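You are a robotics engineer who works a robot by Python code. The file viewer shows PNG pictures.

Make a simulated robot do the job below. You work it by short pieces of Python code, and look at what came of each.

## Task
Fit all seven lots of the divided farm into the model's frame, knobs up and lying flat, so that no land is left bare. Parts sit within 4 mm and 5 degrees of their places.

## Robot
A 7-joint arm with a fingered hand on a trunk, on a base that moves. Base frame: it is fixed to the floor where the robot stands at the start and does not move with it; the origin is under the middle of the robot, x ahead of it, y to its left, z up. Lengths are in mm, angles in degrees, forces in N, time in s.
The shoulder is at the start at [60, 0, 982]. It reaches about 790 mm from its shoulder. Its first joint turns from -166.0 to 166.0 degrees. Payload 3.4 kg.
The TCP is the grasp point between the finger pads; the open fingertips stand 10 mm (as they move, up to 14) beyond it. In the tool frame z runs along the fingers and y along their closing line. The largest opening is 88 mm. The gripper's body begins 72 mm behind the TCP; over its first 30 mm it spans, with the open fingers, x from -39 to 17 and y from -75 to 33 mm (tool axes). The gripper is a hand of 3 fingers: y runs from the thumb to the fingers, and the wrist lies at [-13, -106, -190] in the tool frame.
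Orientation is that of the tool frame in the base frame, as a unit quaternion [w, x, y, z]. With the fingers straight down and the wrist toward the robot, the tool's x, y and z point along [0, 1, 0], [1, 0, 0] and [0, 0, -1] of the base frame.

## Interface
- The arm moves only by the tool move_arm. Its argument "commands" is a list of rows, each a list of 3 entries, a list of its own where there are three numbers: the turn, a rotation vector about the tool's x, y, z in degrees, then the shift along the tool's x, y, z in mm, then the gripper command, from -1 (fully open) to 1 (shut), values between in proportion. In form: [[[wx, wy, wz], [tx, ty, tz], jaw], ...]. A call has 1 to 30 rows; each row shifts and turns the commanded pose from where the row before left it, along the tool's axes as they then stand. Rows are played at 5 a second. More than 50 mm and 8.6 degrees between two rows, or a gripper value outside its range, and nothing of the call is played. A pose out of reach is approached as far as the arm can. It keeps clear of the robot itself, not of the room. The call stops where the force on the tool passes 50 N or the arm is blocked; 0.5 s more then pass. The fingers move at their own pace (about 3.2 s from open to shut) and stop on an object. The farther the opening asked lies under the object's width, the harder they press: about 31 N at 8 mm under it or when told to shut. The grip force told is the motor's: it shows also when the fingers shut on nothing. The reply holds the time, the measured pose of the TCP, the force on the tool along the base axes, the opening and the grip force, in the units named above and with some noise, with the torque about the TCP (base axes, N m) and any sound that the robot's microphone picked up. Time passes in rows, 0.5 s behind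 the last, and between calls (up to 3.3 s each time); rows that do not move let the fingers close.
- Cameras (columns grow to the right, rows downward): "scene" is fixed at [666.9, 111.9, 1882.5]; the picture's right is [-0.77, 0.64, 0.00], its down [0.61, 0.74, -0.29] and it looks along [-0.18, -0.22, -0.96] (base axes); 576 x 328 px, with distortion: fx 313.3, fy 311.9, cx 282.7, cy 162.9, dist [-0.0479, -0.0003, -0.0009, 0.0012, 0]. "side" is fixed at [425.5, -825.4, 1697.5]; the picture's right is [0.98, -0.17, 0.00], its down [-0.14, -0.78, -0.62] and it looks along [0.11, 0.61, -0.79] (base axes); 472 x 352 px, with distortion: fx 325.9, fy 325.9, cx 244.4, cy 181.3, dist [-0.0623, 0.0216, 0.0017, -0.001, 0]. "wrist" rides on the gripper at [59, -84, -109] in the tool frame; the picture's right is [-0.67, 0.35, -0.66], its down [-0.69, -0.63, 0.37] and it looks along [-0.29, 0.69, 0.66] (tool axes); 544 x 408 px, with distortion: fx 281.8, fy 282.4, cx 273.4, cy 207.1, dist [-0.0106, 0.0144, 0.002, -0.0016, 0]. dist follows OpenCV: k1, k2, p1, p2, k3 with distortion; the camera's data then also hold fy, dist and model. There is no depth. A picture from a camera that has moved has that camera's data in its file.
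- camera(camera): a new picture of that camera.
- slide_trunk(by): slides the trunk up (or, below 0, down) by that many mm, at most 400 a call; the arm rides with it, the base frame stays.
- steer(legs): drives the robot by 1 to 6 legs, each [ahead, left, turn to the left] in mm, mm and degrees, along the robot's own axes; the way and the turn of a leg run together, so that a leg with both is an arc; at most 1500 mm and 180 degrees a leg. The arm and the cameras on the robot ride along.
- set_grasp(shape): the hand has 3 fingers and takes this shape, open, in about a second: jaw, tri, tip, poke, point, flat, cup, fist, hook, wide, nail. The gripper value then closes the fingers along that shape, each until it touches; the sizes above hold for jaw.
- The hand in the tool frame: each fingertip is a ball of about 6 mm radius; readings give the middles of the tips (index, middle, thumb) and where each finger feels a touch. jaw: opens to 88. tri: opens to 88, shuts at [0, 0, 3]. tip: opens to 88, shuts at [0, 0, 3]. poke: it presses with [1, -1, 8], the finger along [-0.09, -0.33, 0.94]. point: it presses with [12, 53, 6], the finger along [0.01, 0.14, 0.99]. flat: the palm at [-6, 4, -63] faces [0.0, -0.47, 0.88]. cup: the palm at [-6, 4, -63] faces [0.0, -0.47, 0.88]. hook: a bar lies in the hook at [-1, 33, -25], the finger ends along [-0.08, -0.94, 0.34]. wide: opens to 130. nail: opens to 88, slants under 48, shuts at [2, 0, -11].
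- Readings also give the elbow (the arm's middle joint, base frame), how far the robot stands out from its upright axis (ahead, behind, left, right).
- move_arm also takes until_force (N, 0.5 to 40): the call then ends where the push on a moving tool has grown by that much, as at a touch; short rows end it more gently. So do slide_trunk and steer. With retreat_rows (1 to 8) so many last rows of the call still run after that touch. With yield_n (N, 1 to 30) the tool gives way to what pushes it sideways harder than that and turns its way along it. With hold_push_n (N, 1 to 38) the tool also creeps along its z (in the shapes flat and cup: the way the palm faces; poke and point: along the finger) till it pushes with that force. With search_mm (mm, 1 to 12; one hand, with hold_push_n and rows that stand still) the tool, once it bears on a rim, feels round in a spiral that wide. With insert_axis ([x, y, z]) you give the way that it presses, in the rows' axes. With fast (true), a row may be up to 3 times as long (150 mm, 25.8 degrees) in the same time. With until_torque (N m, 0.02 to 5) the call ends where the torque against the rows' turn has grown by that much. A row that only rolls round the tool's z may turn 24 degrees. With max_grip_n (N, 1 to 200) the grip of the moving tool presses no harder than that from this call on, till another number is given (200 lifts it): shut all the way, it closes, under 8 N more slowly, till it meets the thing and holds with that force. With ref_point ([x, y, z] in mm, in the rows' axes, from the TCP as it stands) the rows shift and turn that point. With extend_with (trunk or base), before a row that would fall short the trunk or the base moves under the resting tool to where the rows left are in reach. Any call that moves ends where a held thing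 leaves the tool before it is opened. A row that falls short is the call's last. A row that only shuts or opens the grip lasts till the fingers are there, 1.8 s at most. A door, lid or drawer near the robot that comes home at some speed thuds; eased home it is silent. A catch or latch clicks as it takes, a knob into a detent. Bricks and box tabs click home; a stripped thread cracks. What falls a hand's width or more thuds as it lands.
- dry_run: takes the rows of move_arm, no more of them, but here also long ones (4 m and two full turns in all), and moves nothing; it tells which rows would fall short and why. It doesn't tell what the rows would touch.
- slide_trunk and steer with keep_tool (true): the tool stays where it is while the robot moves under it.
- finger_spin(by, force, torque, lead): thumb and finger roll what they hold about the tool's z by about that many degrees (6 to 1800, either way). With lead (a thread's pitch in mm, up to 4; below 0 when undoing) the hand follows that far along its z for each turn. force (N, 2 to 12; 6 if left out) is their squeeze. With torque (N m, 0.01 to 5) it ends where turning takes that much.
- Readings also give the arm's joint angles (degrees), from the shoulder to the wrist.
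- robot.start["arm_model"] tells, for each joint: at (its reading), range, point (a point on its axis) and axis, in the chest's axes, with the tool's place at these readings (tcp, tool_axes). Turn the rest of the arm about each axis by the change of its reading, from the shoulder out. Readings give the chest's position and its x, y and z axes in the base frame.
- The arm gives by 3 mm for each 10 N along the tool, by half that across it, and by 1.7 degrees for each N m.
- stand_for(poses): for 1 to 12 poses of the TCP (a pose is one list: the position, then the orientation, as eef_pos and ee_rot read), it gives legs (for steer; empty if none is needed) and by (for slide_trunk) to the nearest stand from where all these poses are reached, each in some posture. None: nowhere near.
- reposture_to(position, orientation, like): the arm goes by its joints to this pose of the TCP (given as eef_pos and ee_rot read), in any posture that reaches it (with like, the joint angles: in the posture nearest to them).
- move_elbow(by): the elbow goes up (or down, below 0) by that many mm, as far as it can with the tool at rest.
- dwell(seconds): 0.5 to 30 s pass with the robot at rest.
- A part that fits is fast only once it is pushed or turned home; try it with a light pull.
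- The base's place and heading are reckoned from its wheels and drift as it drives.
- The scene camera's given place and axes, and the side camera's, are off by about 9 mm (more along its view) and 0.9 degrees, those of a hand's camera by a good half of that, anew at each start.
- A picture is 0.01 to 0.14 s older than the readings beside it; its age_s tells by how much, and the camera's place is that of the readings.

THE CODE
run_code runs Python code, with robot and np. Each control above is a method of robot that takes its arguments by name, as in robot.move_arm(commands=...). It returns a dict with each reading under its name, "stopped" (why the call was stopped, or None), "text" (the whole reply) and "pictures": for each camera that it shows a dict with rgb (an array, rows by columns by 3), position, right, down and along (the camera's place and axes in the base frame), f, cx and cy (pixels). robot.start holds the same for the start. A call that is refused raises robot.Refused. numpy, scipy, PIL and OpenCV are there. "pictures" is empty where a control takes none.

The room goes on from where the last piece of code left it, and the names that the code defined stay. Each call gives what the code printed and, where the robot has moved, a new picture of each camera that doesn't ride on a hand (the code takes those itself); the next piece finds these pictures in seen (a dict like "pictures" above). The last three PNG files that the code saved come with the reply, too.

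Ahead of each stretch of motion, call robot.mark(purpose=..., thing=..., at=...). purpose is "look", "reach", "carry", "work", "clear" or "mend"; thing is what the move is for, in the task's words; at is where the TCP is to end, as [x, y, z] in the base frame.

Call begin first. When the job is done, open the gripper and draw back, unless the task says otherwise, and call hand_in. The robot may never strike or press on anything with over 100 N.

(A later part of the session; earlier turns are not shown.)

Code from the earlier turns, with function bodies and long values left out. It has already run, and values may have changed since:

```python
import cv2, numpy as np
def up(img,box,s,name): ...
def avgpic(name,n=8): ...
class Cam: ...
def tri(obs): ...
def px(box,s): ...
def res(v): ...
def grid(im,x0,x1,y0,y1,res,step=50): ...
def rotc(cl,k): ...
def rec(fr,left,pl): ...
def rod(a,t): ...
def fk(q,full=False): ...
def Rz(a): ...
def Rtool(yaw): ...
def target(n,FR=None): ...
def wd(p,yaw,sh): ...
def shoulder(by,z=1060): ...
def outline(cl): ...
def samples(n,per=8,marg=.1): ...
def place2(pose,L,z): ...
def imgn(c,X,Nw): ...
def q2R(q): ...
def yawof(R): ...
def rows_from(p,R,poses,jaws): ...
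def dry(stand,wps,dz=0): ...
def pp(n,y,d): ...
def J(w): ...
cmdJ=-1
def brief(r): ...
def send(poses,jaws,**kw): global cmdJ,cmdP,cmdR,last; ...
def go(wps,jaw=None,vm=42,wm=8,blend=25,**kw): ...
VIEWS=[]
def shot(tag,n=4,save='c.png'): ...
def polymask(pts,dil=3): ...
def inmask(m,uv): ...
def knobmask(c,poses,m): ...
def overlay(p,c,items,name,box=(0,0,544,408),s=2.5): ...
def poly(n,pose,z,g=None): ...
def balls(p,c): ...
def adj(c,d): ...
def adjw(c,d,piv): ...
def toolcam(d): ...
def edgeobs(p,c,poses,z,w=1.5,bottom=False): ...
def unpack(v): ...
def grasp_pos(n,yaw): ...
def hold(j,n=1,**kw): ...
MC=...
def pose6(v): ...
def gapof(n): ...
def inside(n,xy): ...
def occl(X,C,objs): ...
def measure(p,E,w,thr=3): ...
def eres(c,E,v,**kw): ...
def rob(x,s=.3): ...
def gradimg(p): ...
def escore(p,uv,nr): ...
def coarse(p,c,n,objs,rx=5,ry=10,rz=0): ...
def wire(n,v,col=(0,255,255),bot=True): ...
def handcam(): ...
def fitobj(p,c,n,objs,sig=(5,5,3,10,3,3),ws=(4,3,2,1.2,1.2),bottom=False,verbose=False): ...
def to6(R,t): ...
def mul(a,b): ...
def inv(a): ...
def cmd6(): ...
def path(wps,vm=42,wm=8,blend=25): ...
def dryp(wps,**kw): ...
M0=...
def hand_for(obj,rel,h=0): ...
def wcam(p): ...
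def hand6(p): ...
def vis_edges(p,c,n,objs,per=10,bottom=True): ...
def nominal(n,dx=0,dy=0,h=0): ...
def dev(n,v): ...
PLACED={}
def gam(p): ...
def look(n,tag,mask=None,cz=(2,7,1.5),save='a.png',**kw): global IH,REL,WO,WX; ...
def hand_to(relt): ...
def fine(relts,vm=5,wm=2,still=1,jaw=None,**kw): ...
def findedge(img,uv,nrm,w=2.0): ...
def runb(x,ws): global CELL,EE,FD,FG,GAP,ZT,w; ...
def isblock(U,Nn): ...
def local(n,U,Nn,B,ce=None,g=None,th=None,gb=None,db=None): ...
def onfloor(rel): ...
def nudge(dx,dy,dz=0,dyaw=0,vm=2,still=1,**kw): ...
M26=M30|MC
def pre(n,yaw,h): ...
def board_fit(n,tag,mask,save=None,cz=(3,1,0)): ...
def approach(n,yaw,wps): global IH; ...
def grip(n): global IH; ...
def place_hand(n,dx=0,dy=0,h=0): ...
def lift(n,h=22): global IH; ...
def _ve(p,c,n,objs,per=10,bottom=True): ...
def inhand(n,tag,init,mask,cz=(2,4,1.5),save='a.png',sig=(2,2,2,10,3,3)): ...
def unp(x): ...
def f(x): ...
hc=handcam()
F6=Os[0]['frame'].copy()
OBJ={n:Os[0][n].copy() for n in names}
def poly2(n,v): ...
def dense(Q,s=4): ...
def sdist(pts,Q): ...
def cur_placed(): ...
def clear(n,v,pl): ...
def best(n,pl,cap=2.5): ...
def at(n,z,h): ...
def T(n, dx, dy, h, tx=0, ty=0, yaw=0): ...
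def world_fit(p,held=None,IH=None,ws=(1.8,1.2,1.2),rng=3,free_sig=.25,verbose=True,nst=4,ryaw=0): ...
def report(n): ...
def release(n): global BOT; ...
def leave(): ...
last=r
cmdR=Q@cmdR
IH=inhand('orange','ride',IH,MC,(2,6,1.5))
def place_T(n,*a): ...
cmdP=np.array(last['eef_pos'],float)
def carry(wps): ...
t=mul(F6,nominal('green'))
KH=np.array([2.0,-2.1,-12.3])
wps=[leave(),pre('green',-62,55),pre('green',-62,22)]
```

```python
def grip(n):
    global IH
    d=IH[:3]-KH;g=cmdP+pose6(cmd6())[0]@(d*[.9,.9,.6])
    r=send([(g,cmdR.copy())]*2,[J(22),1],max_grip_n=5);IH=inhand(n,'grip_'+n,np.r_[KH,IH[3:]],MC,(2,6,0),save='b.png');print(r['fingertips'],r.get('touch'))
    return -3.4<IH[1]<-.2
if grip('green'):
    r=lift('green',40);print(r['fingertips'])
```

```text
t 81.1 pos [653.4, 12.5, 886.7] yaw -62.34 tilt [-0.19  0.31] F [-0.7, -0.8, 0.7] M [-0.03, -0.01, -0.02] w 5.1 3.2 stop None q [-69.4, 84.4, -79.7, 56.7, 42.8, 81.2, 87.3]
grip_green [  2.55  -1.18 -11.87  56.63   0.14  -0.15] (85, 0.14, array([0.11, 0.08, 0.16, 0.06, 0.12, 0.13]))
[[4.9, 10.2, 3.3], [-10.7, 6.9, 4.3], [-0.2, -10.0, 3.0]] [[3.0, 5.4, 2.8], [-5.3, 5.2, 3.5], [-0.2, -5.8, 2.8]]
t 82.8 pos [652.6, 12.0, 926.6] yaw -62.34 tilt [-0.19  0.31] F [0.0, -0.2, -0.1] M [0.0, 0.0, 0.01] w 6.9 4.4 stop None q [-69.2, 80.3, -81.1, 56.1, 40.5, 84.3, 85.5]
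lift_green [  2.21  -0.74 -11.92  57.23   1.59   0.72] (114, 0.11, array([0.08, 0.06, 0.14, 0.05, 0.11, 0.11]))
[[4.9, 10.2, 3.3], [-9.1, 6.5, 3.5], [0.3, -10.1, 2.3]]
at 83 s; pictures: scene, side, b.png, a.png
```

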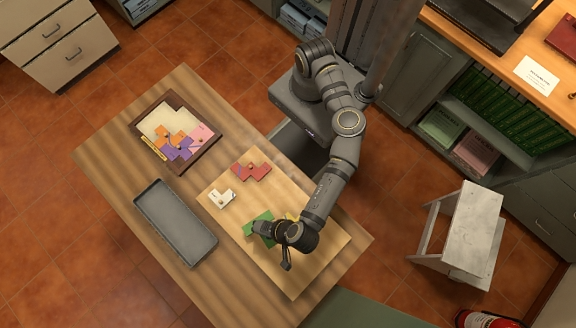

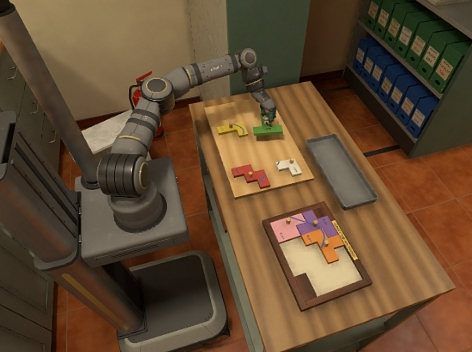

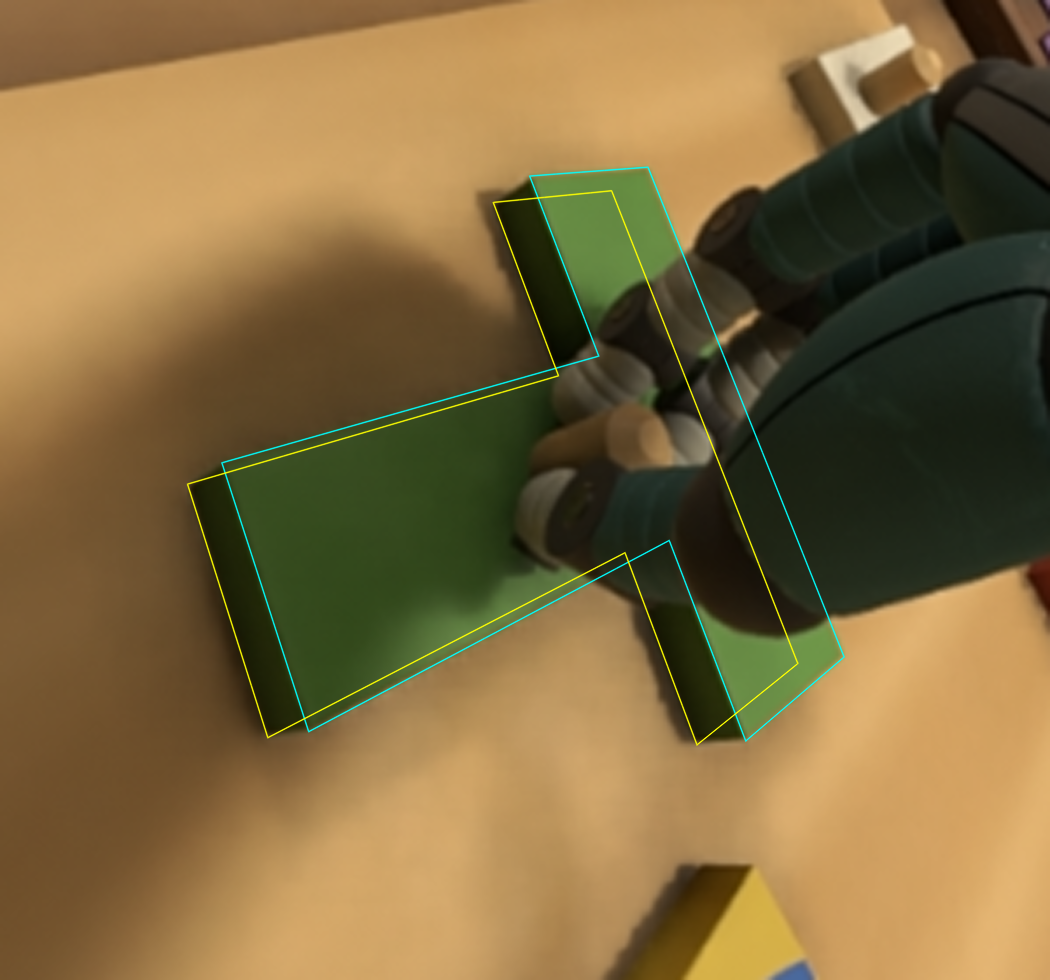

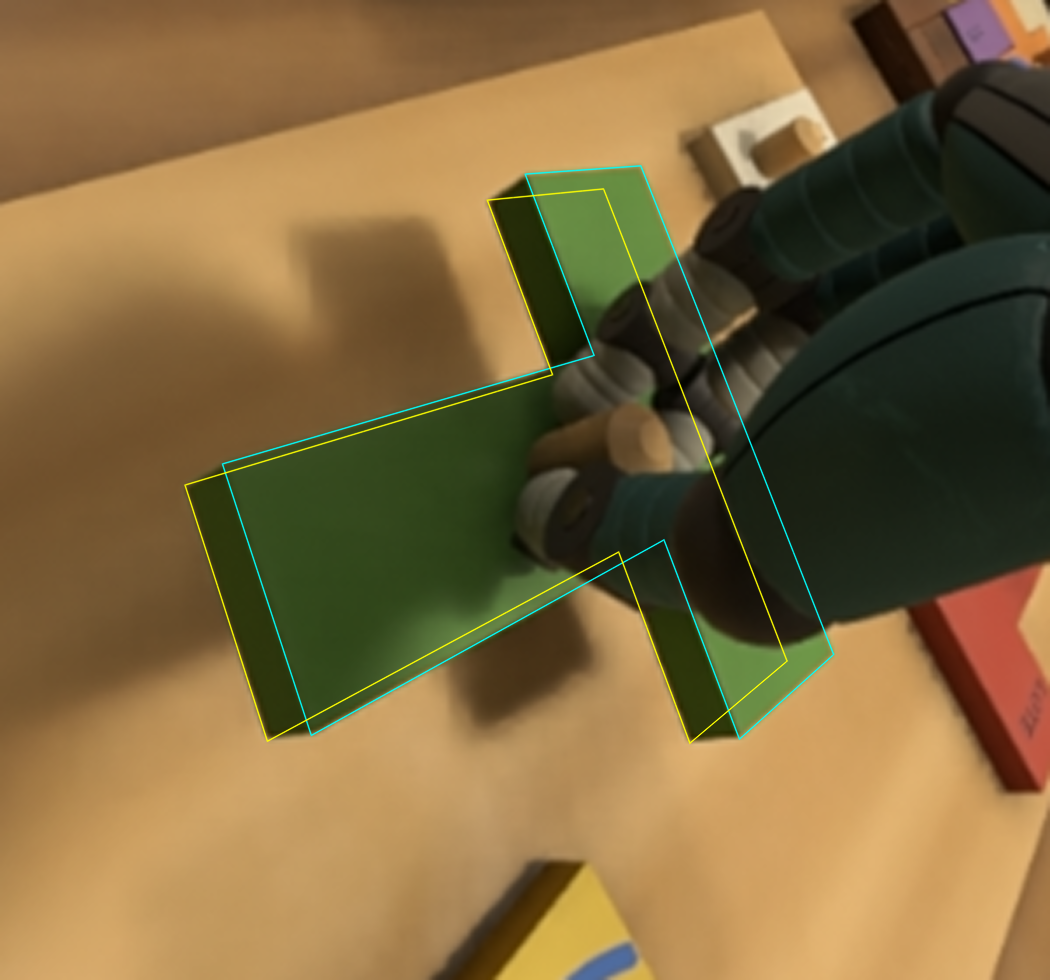

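```python
H=place_T('green',-2.5,2.5,19,5,2);c6=cmd6();print(H.round(1))
wps=[(648,-30,938,-55),(640,-260,940,-8),np.r_[H[:2],935,H[3:]],H]
if dryp(wps+[place_T('green',2,-2,10,5,2)],vm=32,wm=7,blend=20) and carry(wps):
    look('green','hover');report('green');Z=best('green',cur_placed())
```

```text
[ 724.  -533.1  902.6   41.6    3.9    1.2]
21 every row is in reach
t 88.1 pos [722.4, -533.8, 900.8] yaw 41.53 tilt [-0.88  3.91] F [0.6, -0.9, -0.2] M [-0.01, 0.01, 0.0] w 7.3 5.2 stop None q [35.7, 66.1, -21.7, 45.8, 61.3, 76.2, -97.6]
meas-cmd [-1.6 -0.7 -1.8]
hover [  2.17  -0.96 -11.71  56.37   1.23   1.21] (112, 0.13, array([0.09, 0.07, 0.14, 0.06, 0.11, 0.11]))
 world corr [-0.43  0.53  1.27  0.11  0.1  -0.1 ] sd [0.08 0.11 0.14 0.05] {'frame': (57, 0.15), 'purple': (107, 0.11), 'pink': (41, 0.08), 'orange': (96, 0.12)} [-0.19 -0.05 -0.21 -0.09  0.2  -0.16 -0.48  0.03 -0.19] [1263, 1074, 1080, 1086]
 off nominal [-3.13 -0.57 17.16 -1.08  4.3   2.02]
 underside [-3.51  0.26 17.2  -1.08  4.3   2.02] clearance {'frame': 0.62, 'orange': -2.5}
 best [ 0.04  0.47 -0.29] {'frame': 0.81, 'orange': 0.78}
at 88 s; pictures: scene, side, a.png
```

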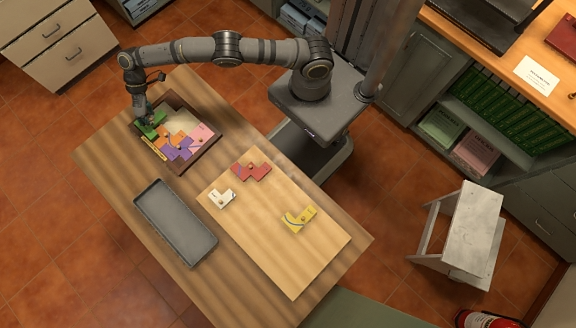

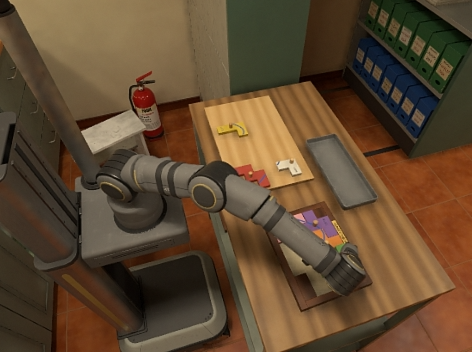

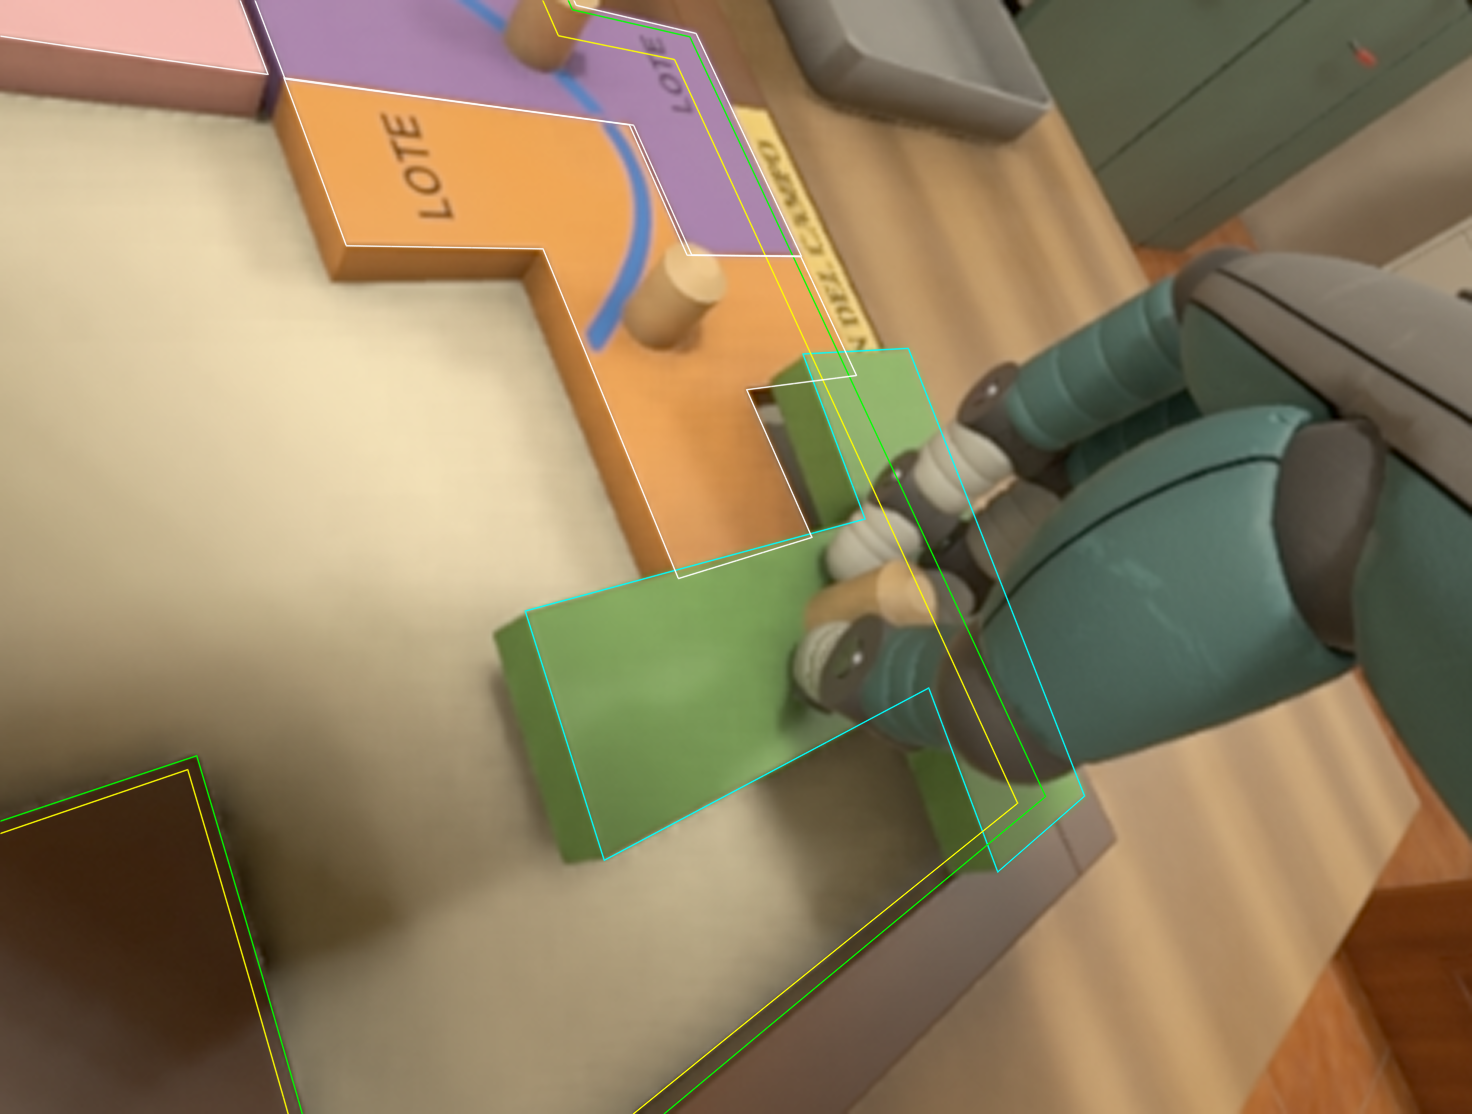

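```python
PLACED.update(cur_placed())
r=fine([T('green',-2.5,3,14,5,2),T('green',-2.5,3,10.6,5,2),T('green',1.4,-1.3,10.6,5,2)],vm=3.5,wm=3,still=1)
look('green','corner');report('green')
```

```text
t 89.9 pos [726.6, -535.0, 894.4] yaw 42.31 tilt [-0.91  5.03] F [-2.5, -0.1, 0.8] M [0.0, 0.02, 0.02] w 6.6 6.1 stop None q [37.3, 70.4, -20.9, 39.0, 61.5, 78.2, -95.8]
   cmd [ 729.15 -534.14  895.98   42.69    4.65    1.24] cam-cmd [-2.5 -0.9 -1.6] None
corner [  1.5   -0.31 -12.    56.24   3.08   0.93] (115, 0.12, array([0.09, 0.06, 0.14, 0.06, 0.11, 0.11]))
 world corr [-0.46 -0.36  0.77  0.22 -0.06 -0.06] sd [0.07 0.1  0.14 0.05] {'frame': (53, 0.22), 'purple': (104, 0.1), 'pink': (37, 0.07), 'orange': (106, 0.11)} [-0.13  0.01 -0.09 -0.09  0.08 -0.06 -0.13  0.06 -0.02] [1320, 1062, 1187, 1308]
 off nominal [ 0.62 -2.19 10.39 -0.34  7.03  2.64]
 underside [ 0.11 -0.84 10.48 -0.34  7.03  2.64] clearance {'frame': 0.48, 'orange': 1.06}
at 90 s; pictures: scene, side, a.png
```

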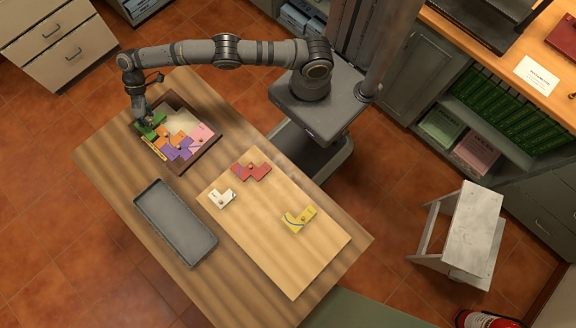

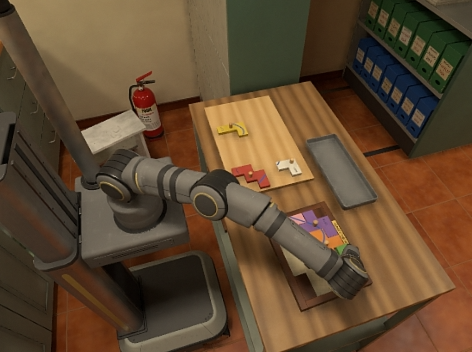

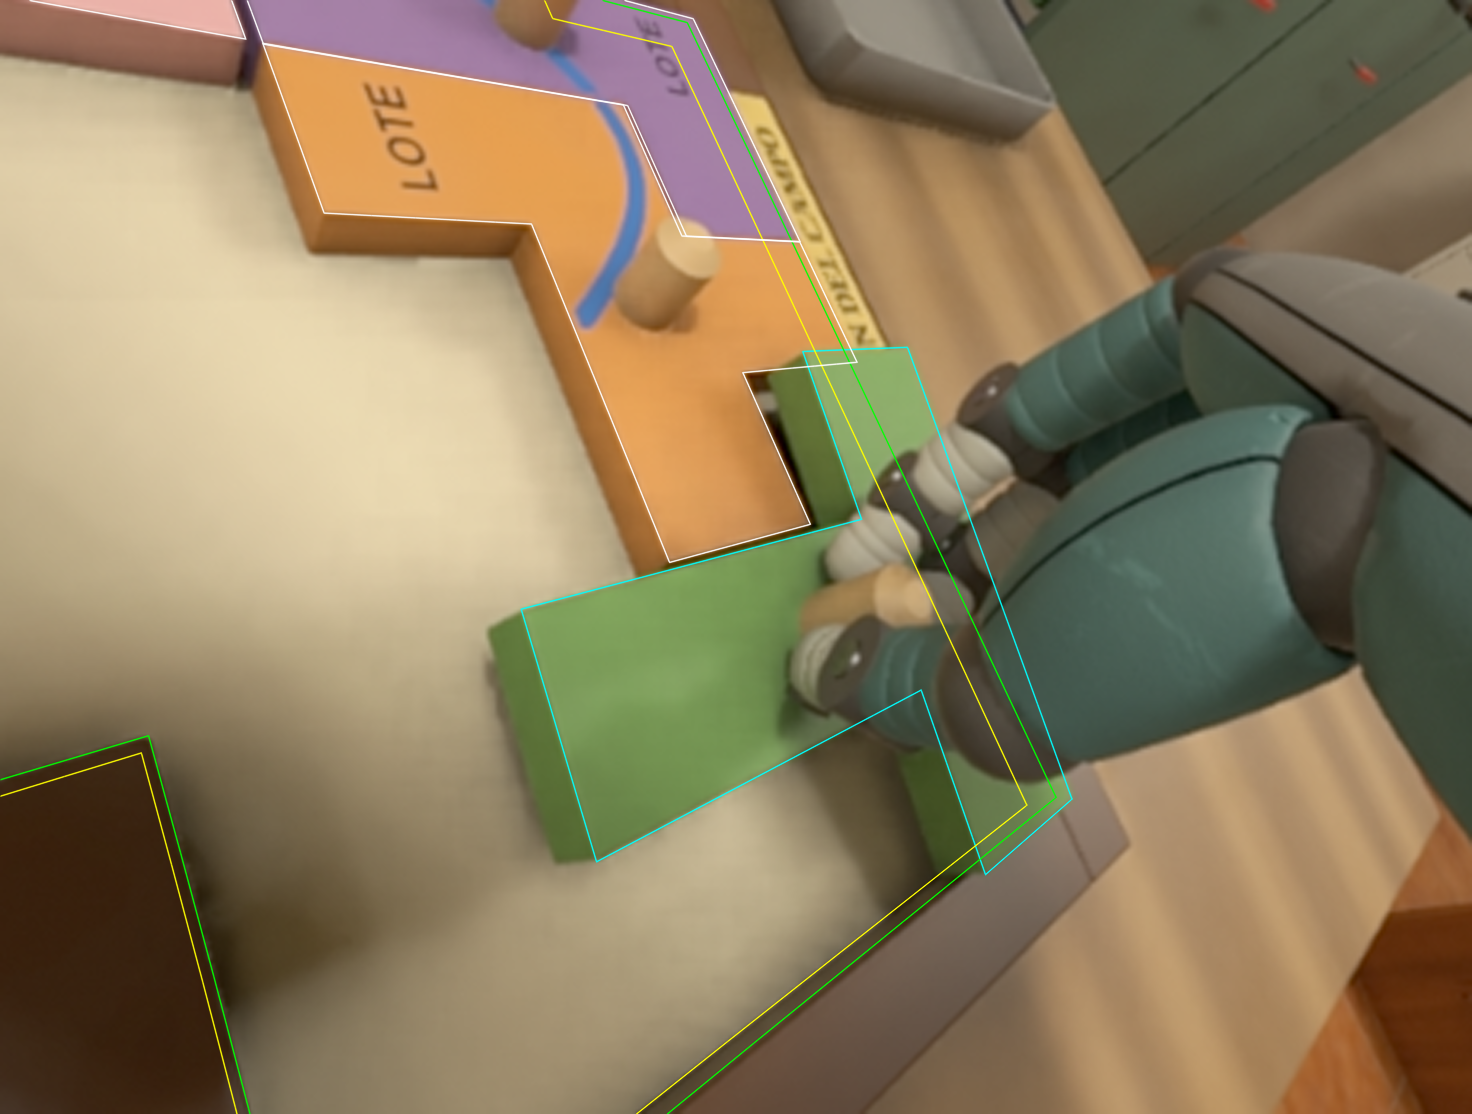

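```python
r=fine([T('green',.1,-.5,6,3,1,-.3),T('green',-.1,-.4,-.2,.5,0,-.3)],vm=3,wm=2.5,still=1,until_force=6)
BOT=False;look('green','down');BOT=True;report('green')
```

```text
t 91.7 pos [725.8, -531.0, 885.0] yaw 42.74 tilt [ 2.31 -1.01] F [-0.4, -0.5, 0.5] M [-0.01, -0.03, -0.01] w 6.4 4.4 stop None q [32.3, 63.0, -23.2, 55.0, 63.9, 68.7, -106.4]
   cmd [ 727.35 -531.38  885.41   42.84   -1.36   -2.43] cam-cmd [-1.6  0.4 -0.4] None
down [  1.34   0.33 -11.89  56.52   2.33   2.28] (80, 0.17, array([0.13, 0.09, 0.17, 0.06, 0.14, 0.17]))
 world corr [0.64 0.82 0.15 0.21 0.03 0.05] sd [0.06 0.09 0.12 0.06] {'frame': (51, 0.12), 'purple': (66, 0.11), 'pink': (13, 0.09), 'orange': (111, 0.08)} [-0.18  0.04 -0.15 -0.11  0.12 -0.07 -0.14  0.03 -0.06] [1028, 1027, 1021, 918]
 off nominal [-0.4  -0.06  0.5   0.12 -0.72  1.09]
 underside [-0.61 -0.2   0.5   0.12 -0.72  1.09] clearance {'frame': 0.94, 'orange': 0.03}
at 92 s; pictures: scene, side, a.png
```

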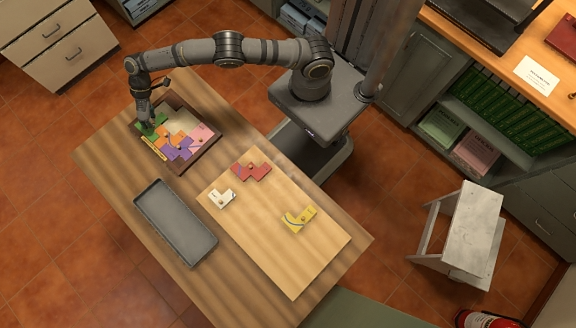

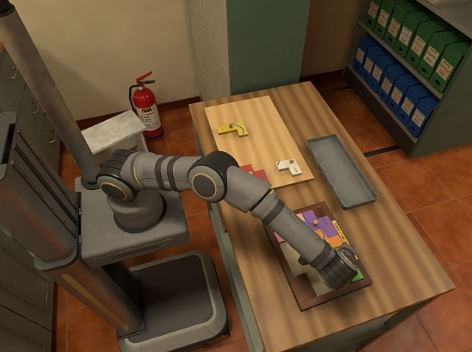

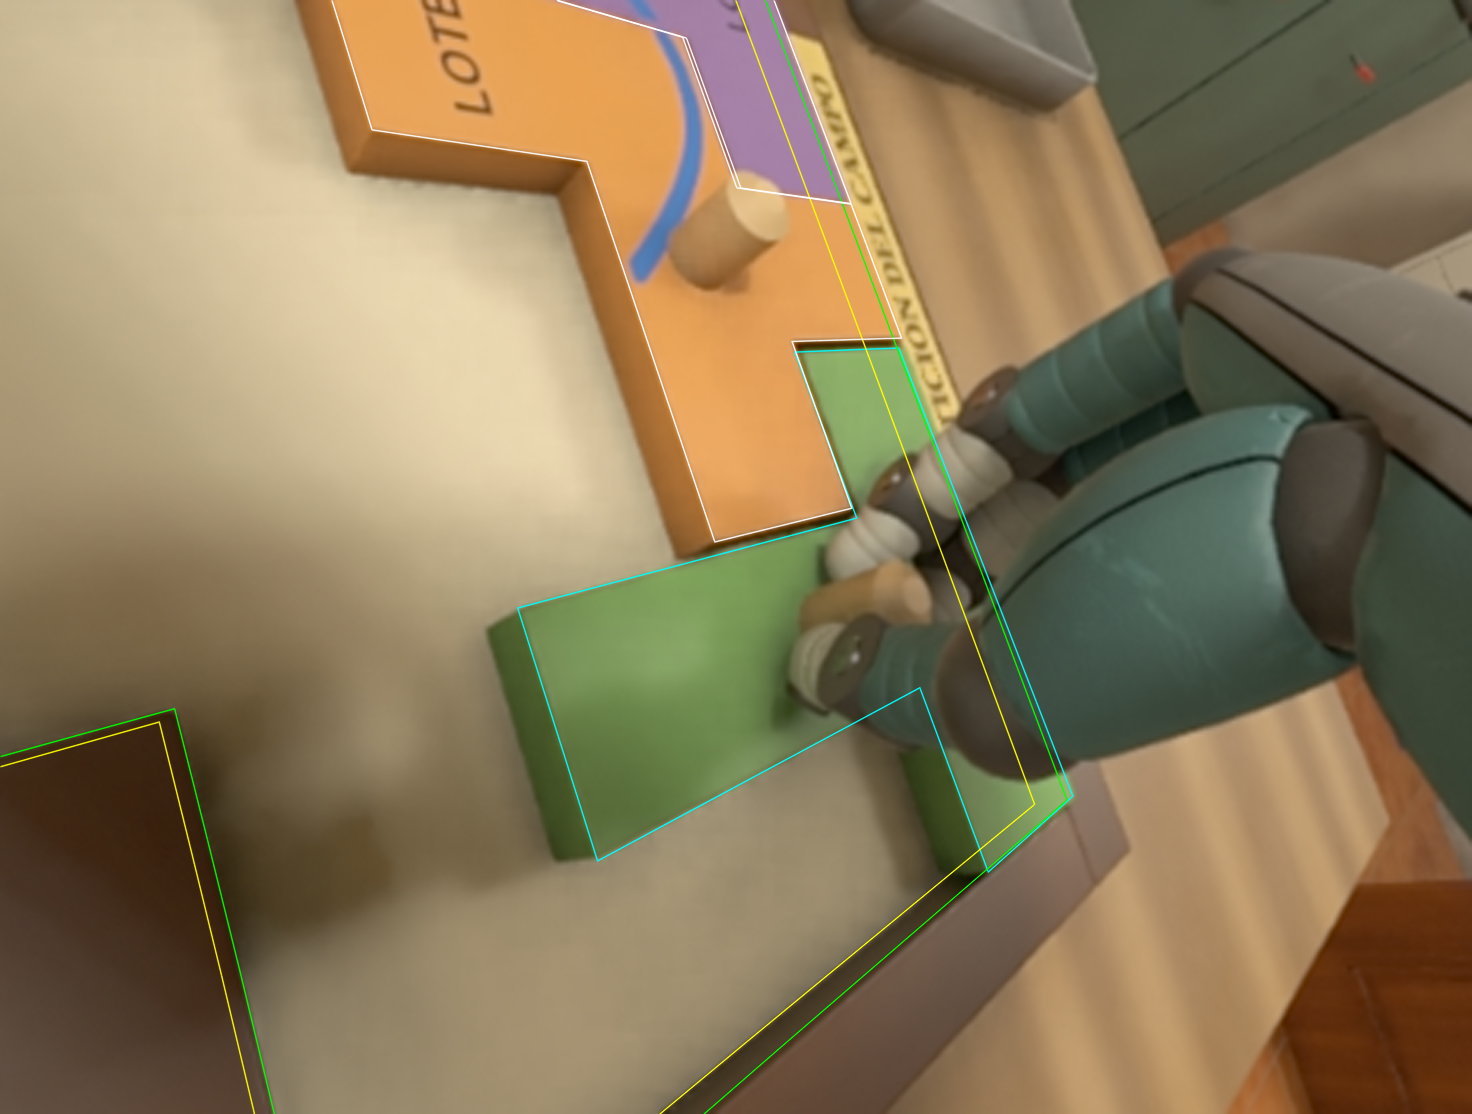

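```python
PLACED.update(cur_placed())
r=nudge(1.5,.3,-.4,still=0)
release('green')
t=mul(F6,nominal('yellow'));print(t)
for y in (110,120,130,140):
    wps=[leave(),pre('yellow',y,55),pre('yellow',y,22)];yp=y+t[3]-OBJ['yellow'][3]
    print(y,yp);dryp(wps+[pre('yellow',y,0),pre('yellow',y,55),(t[0],t[1],940,yp),(t[0],t[1],895,yp,2,-6),(t[0],t[1],885,yp)])
```

```text
t 92.6 pos [726.2, -531.0, 885.1] yaw 42.74 tilt [ 2.31 -1.01] F [-3.0, -0.3, 0.9] M [-0.03, 0.04, 0.04] w 6.5 5.2 stop None q [32.3, 63.2, -23.2, 54.6, 63.8, 68.8, -106.1]
   meas-cmd [-2.6 -0.2  0.1] None
t 94.1 pos [727.9, -531.9, 883.4] yaw 42.73 tilt [ 2.26 -1.12] F [-0.5, -0.1, 3.8] M [-0.06, 0.04, 0.01] w 30.1 0.1 stop None q [32.2, 63.1, -23.1, 54.8, 63.8, 68.6, -106.2]
released [ -0.16   0.26 -11.46  56.59   2.53   2.18] (61, 0.16, array([0.14, 0.09, 0.18, 0.07, 0.19, 0.17]))
 world corr [ 0.58  0.08  0.08  0.2  -0.03 -0.01] sd [0.06 0.09 0.13 0.06] {'frame': (46, 0.09), 'purple': (66, 0.09), 'pink': (13, 0.06), 'orange': (107, 0.06)} [-0.12  0.03 -0.04 -0.08  0.06 -0.06 -0.08  0.03  0.02] [955, 879, 899, 997]
 off nominal [-0.31 -0.    0.37  0.22 -0.59  1.2 ]
 world corr [ 0.56  0.02  0.06  0.14 -0.03 -0.04] sd [0.06 0.1  0.13 0.08] {'frame': (47, 0.09), 'purple': (66, 0.1), 'pink': (13, 0.06), 'orange': (107, 0.08), 'green': (64, 0.23)} [-0.3   0.06 -0.01 -0.19  0.06 -0.1  -0.17  0.07  0.07  0.37 -0.18 -0.1 ] [1225, 1227, 1111, 1013]
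purple [ 0.19  0.05  0.   -0.07  0.    0.  ]
pink [-0.89  0.52  0.   -0.18  0.    0.  ]
orange [ 0.17  1.09  0.   -0.11  0.    0.  ]
green [ 0.4  -0.2   0.    0.12  0.    0.  ]
[ 699.99444858 -571.28487877  871.80122082 -171.10328286    0.            0.        ]
110 -67.31208739223084
22 every row is in reach
120 -57.312087392230836
22 every row is in reach
130 -47.312087392230836
22 every row is in reach
140 -37.312087392230836
22 every row is in reach
at 94 s; pictures: scene, side, a.png
```

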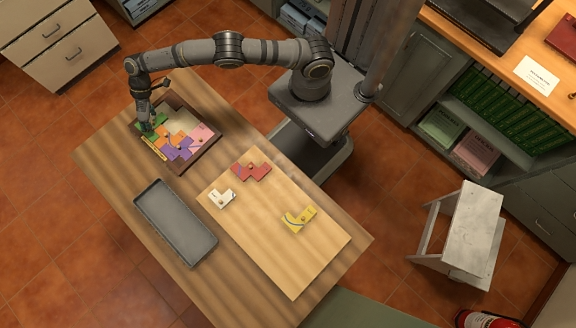

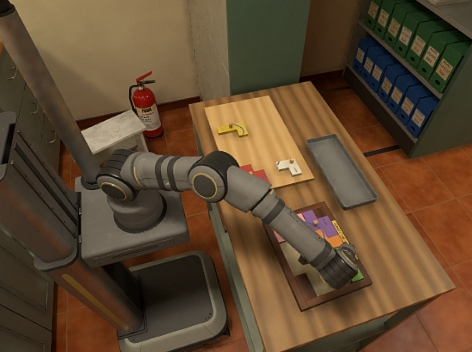

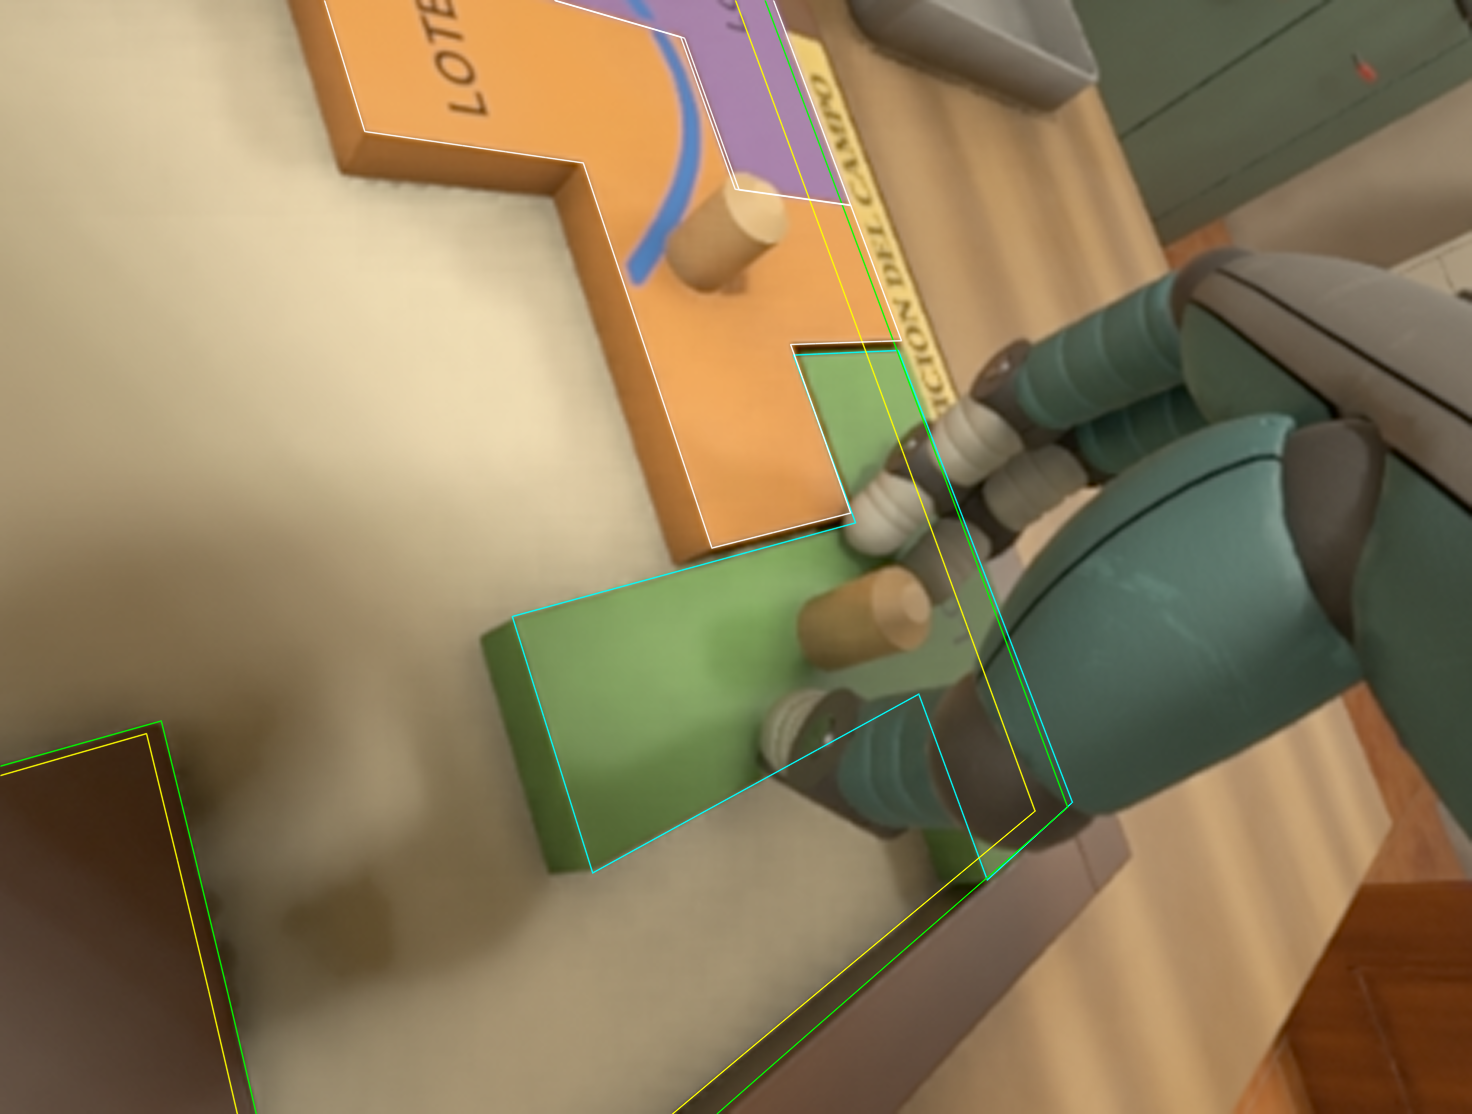

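```python
PLACED.update({k:v for k,v in cur_placed().items() if k!='green'})
KH=np.array([1.8,-2.4,-12.3])
def approach(n,yaw,wps):
    global IH
    robot.mark(purpose='reach',thing=n+' lot',at=pre(n,yaw,0)[:3].tolist())
    r=go(wps,J(28),blend=30)
    if r['stopped']:return False
    IH=board_fit(n,'pre_'+n,M26)
    g=cmd6();g[:3]+=pose6(g)[0]@(IH[:3]-KH)
    r=go([g],J(28),vm=12)
    IH=board_fit(n,'at_'+n,M26,'c.png');return not r['stopped'] and np.abs(IH[:3]-KH).max()<2.5
wps=[leave(),pre('yellow',128,55),pre('yellow',128,22)]
if dryp(wps+[pre('yellow',128,0)],blend=30) and approach('yellow',128,wps) and grip('yellow'):
    r=lift('yellow',35);print(r['fingertips'])
```

```text
19 every row is in reach
t 98.4 pos [532.5, 49.4, 909.6] yaw 127.92 tilt [0.11 0.04] F [0.2, 0.1, 0.7] M [0.03, -0.03, 0.05] w 29.9 0.1 stop None q [-26.0, 40.7, 1.3, 85.8, 41.1, 63.6, -116.6]
pre_yellow exp [   3.23   -0.74  -34.87 -121.77] got [   5.36   -1.47  -35.45 -121.64    0.16    0.04] (84, 0.07, array([0.07, 0.08, 0.13, 0.08, 0.13, 0.14]))
t 100.4 pos [529.2, 49.3, 886.8] yaw 127.92 tilt [0.11 0.04] F [-0.5, 0.4, 0.7] M [0.0, 0.01, -0.01] w 30.0 0.1 stop None q [-25.7, 43.0, 2.1, 86.7, 41.8, 60.7, -118.5]
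at_yellow exp [  -0.66   -3.52  -11.92 -121.72] got [   2.38   -3.52  -11.91 -121.58    0.21    0.04] (70, 0.06, array([0.07, 0.08, 0.1 , 0.09, 0.12, 0.14]))
t 102.6 pos [529.2, 52.2, 886.0] yaw 127.92 tilt [0.11 0.04] F [0.4, 0.0, -0.8] M [0.01, -0.01, 0.01] w 0.9 4.6 stop None q [-25.8, 43.1, 2.1, 86.5, 41.7, 60.7, -118.4]
grip_yellow [   1.23   -5.9   -13.09 -124.18   -0.56   -0.21] (42, 0.12, array([0.33, 0.82, 0.84, 0.53, 0.75, 0.36]))
[[4.7, 0.3, 2.6], [-8.4, 6.2, 3.3], [0.4, -10.0, 1.8]] None
at 103 s; pictures: scene, side, c.png, b.png
```

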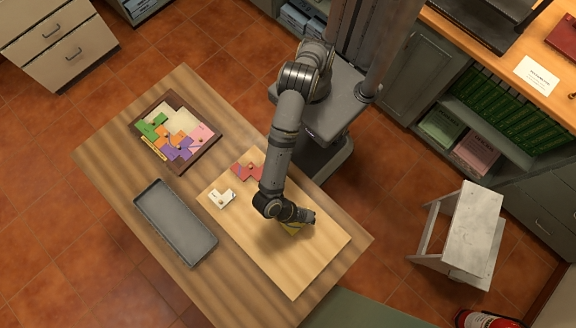

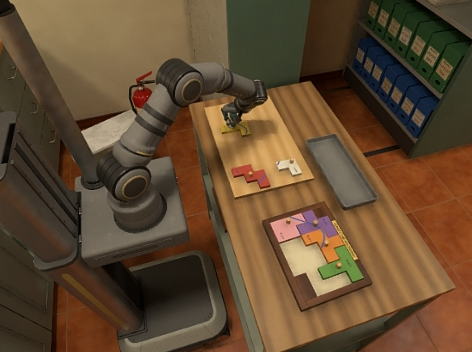

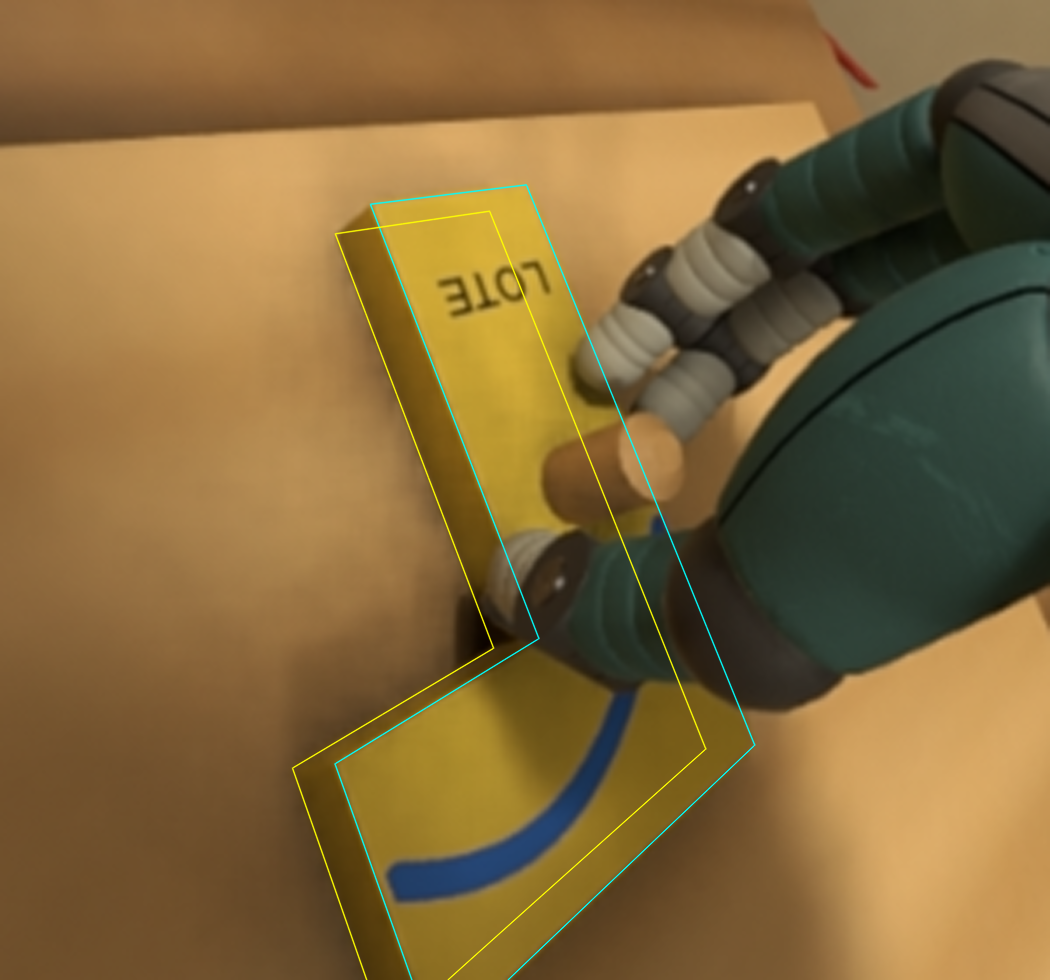

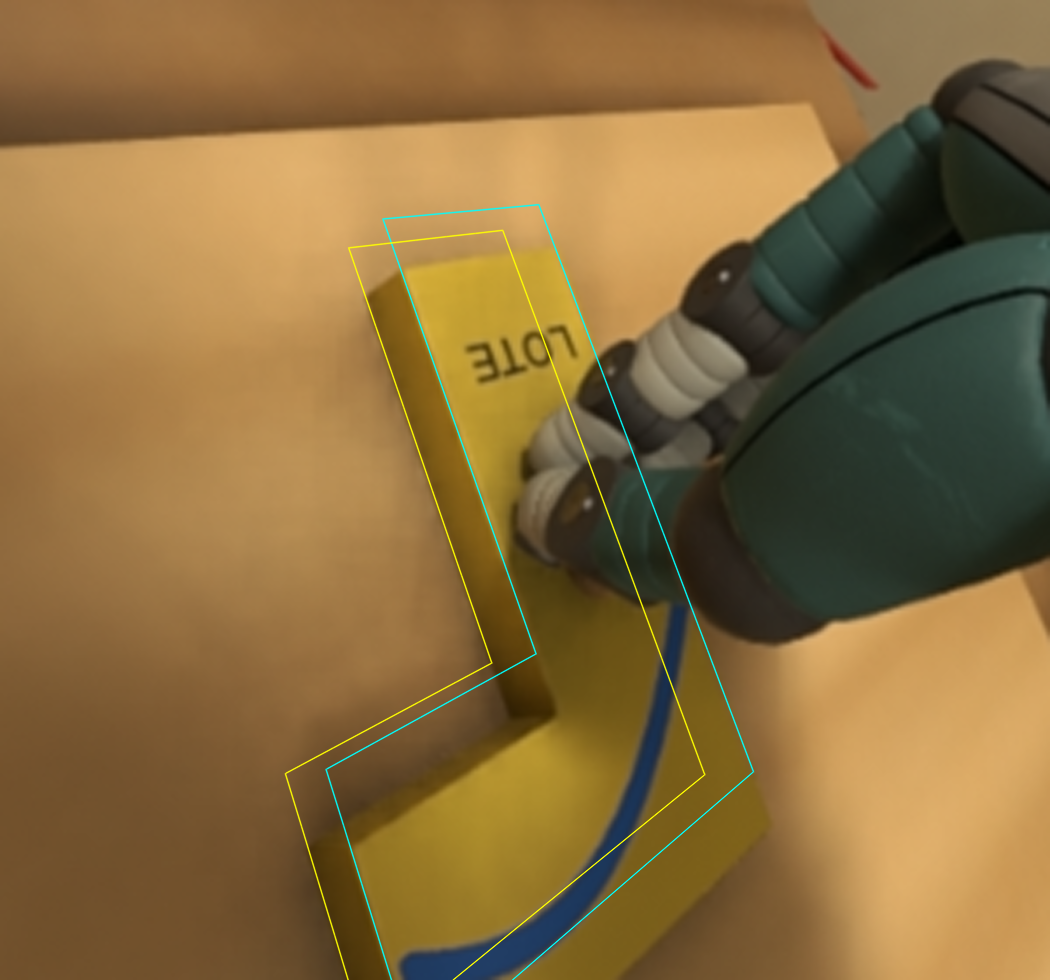

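```python
p=VIEWS[-1];p['mask']=MC|M0
v=coarse(p,hc,'yellow',{'yellow':[-4,-11,-11.5,-121.6,0,0]},6,6,0);o=fitobj(p,hc,'yellow',{'yellow':v},sig=(3,3,1,3,.2,.2));print(o);IH=o[0]
KH=np.array([2.0,-1.9,-12.3])
g=cmdP+pose6(cmd6())[0]@(IH[:3]-KH)
robot.mark(purpose='mend',thing='yellow lot',at=g.tolist())
OBJ['yellow']=mul(hand6(p),IH);OBJ['yellow'][4:]=0
r=send([(cmdP.copy(),cmdR.copy()),((cmdP+g)/2,cmdR.copy())]+[(g,cmdR.copy())]*4,[J(28)]*6)
IH=board_fit('yellow','at2',M26,'c.png');print(np.array(r['eef_pos'])-cmdP)
```

```text
(array([  -4.07647805,  -12.68649204,  -12.38793411, -123.75861948,    0.07962359,   -0.10950548]), 71, 0.1, array([0.08, 0.09, 0.11, 0.09, 0.11, 0.14]))
t 104.9 pos [541.6, 54.0, 886.8] yaw 127.92 tilt [0.11 0.04] F [0.4, 0.3, 0.5] M [0.02, 0.0, 0.03] w 26.9 0.1 stop None q [-25.4, 45.3, 1.8, 82.6, 41.1, 62.4, -117.5]
at2 exp [   3.1    -3.51  -12.56 -123.8 ] got [  -0.08   -3.27  -12.27 -123.75    0.27   -0.03] (70, 0.06, array([0.07, 0.08, 0.1 , 0.08, 0.12, 0.13]))
[-0.02362341  0.86041099  1.32907183]
at 105 s; pictures: scene, side, c.png
```

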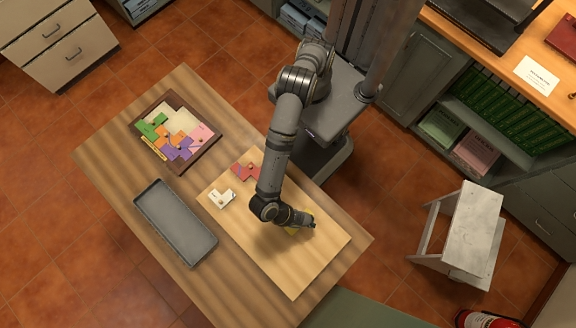

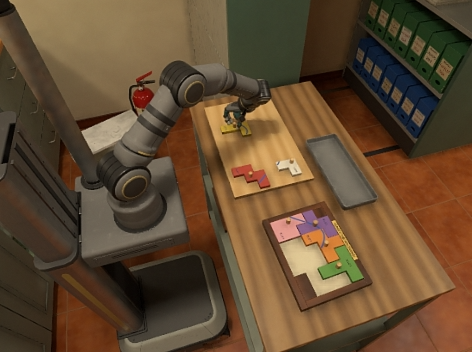

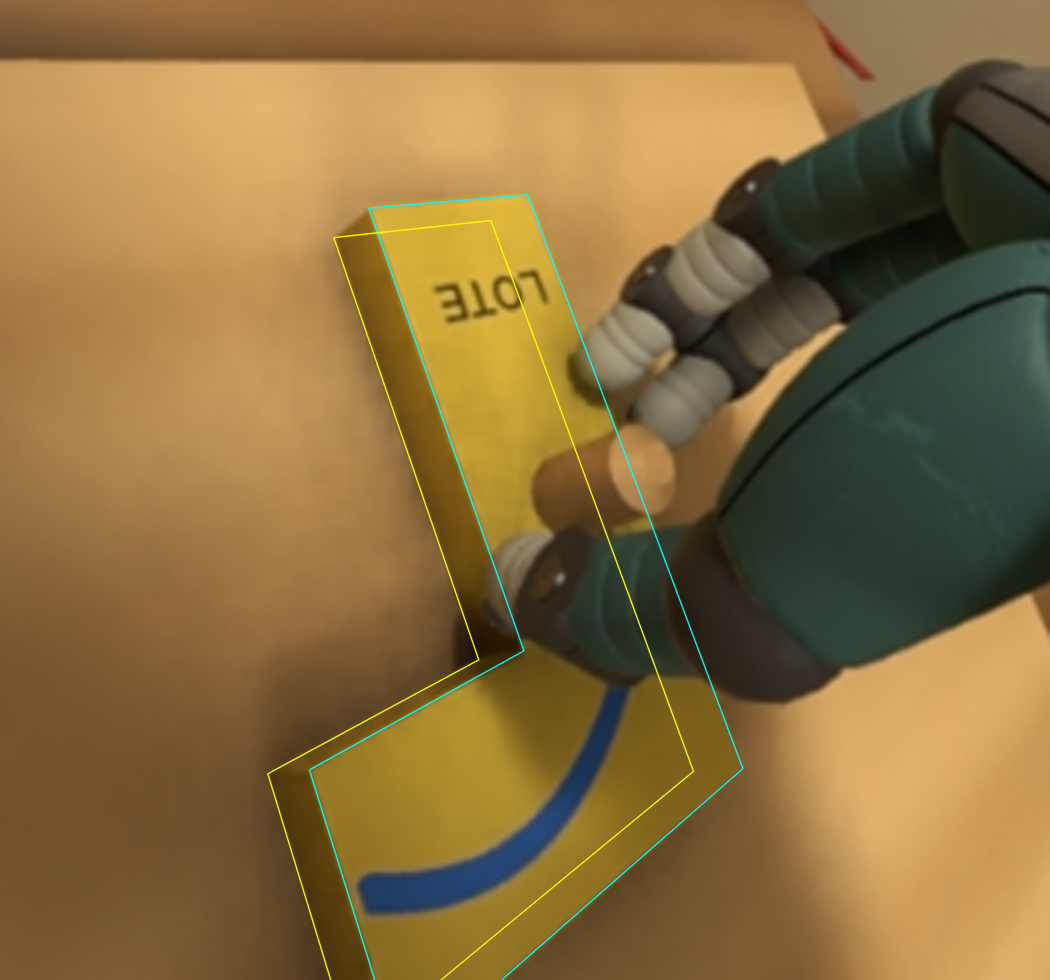

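```python
KH=np.array([1.8,-1.6,-12.3])
def centred():d=IH[:3]-KH;return abs(d[0])<1.3 and abs(d[1])<.85 and abs(d[2])<1.5
def centre(n,tries=3):
    global IH
    for i in range(tries):
        if centred():break
        g=cmdP+pose6(cmd6())[0]@((IH[:3]-KH)*[.9,.9,.6])
        r=send([(g,cmdR.copy())]*3,[cmdJ]*3);IH=board_fit(n,'at2',M26,'c.png')
    return centred()
def grip(n):
    global IH
    r=hold(1,1,max_grip_n=5);IH=inhand(n,'grip_'+n,IH,MC,(2,6,0),save='b.png');print(r['fingertips'],r.get('touch'))
    return -3.2<IH[1]<.3 and r.get('touch') is not None and r['width']>2.5
if centre('yellow') and grip('yellow'):
    r=lift('yellow',35);print(r['fingertips'])
```

```text
t 105.7 pos [543.4, 53.0, 885.2] yaw 127.92 tilt [0.11 0.04] F [0.2, 1.1, 0.0] M [-0.03, -0.02, 0.03] w 26.9 0.0 stop None q [-25.2, 45.6, 1.8, 82.1, 41.0, 62.7, -117.5]
at2 exp [   4.19   -1.69  -10.8  -123.7 ] got [   1.29   -2.1   -12.48 -123.79    0.28   -0.03] (70, 0.06, array([0.07, 0.08, 0.1 , 0.08, 0.12, 0.13]))
t 107.2 pos [543.5, 53.0, 884.9] yaw 127.92 tilt [0.11 0.04] F [0.9, 0.6, -0.4] M [-0.04, 0.0, -0.02] w 13.4 3.3 stop None q [-25.2, 45.6, 1.8, 82.1, 41.0, 62.7, -117.6]
grip_yellow [   0.82   -1.76  -11.79 -119.05    0.55    0.26] (79, 0.07, array([0.07, 0.08, 0.1 , 0.09, 0.13, 0.17]))
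[[4.8, 7.9, 3.8], [-8.7, 14.4, 2.5], [-1.2, -13.2, 2.2]] [[3.4, 3.8, 3.0], None, [-1.6, -8.0, 1.3]]
t 108.5 pos [544.1, 52.4, 914.7] yaw 127.92 tilt [0.11 0.04] F [0.2, -0.6, 0.0] M [0.0, 0.0, -0.02] w 0.1 0.0 stop stopped in row 4: the held thing left the tool; the commanded pose is now the measured one q [-25.2, 42.3, 1.8, 81.9, 40.0, 65.3, -115.1]
lift_yellow [   1.18   -1.87  -16.41 -123.83   -2.18   -2.91] (35, 0.15, array([0.17, 0.32, 0.51, 0.23, 0.33, 0.53]))
[[4.3, 3.4, 3.1], [-8.5, 8.5, 2.5], [0.4, -6.2, 3.0]]
at 108 s; pictures: scene, side, c.png, b.png, a.png
```

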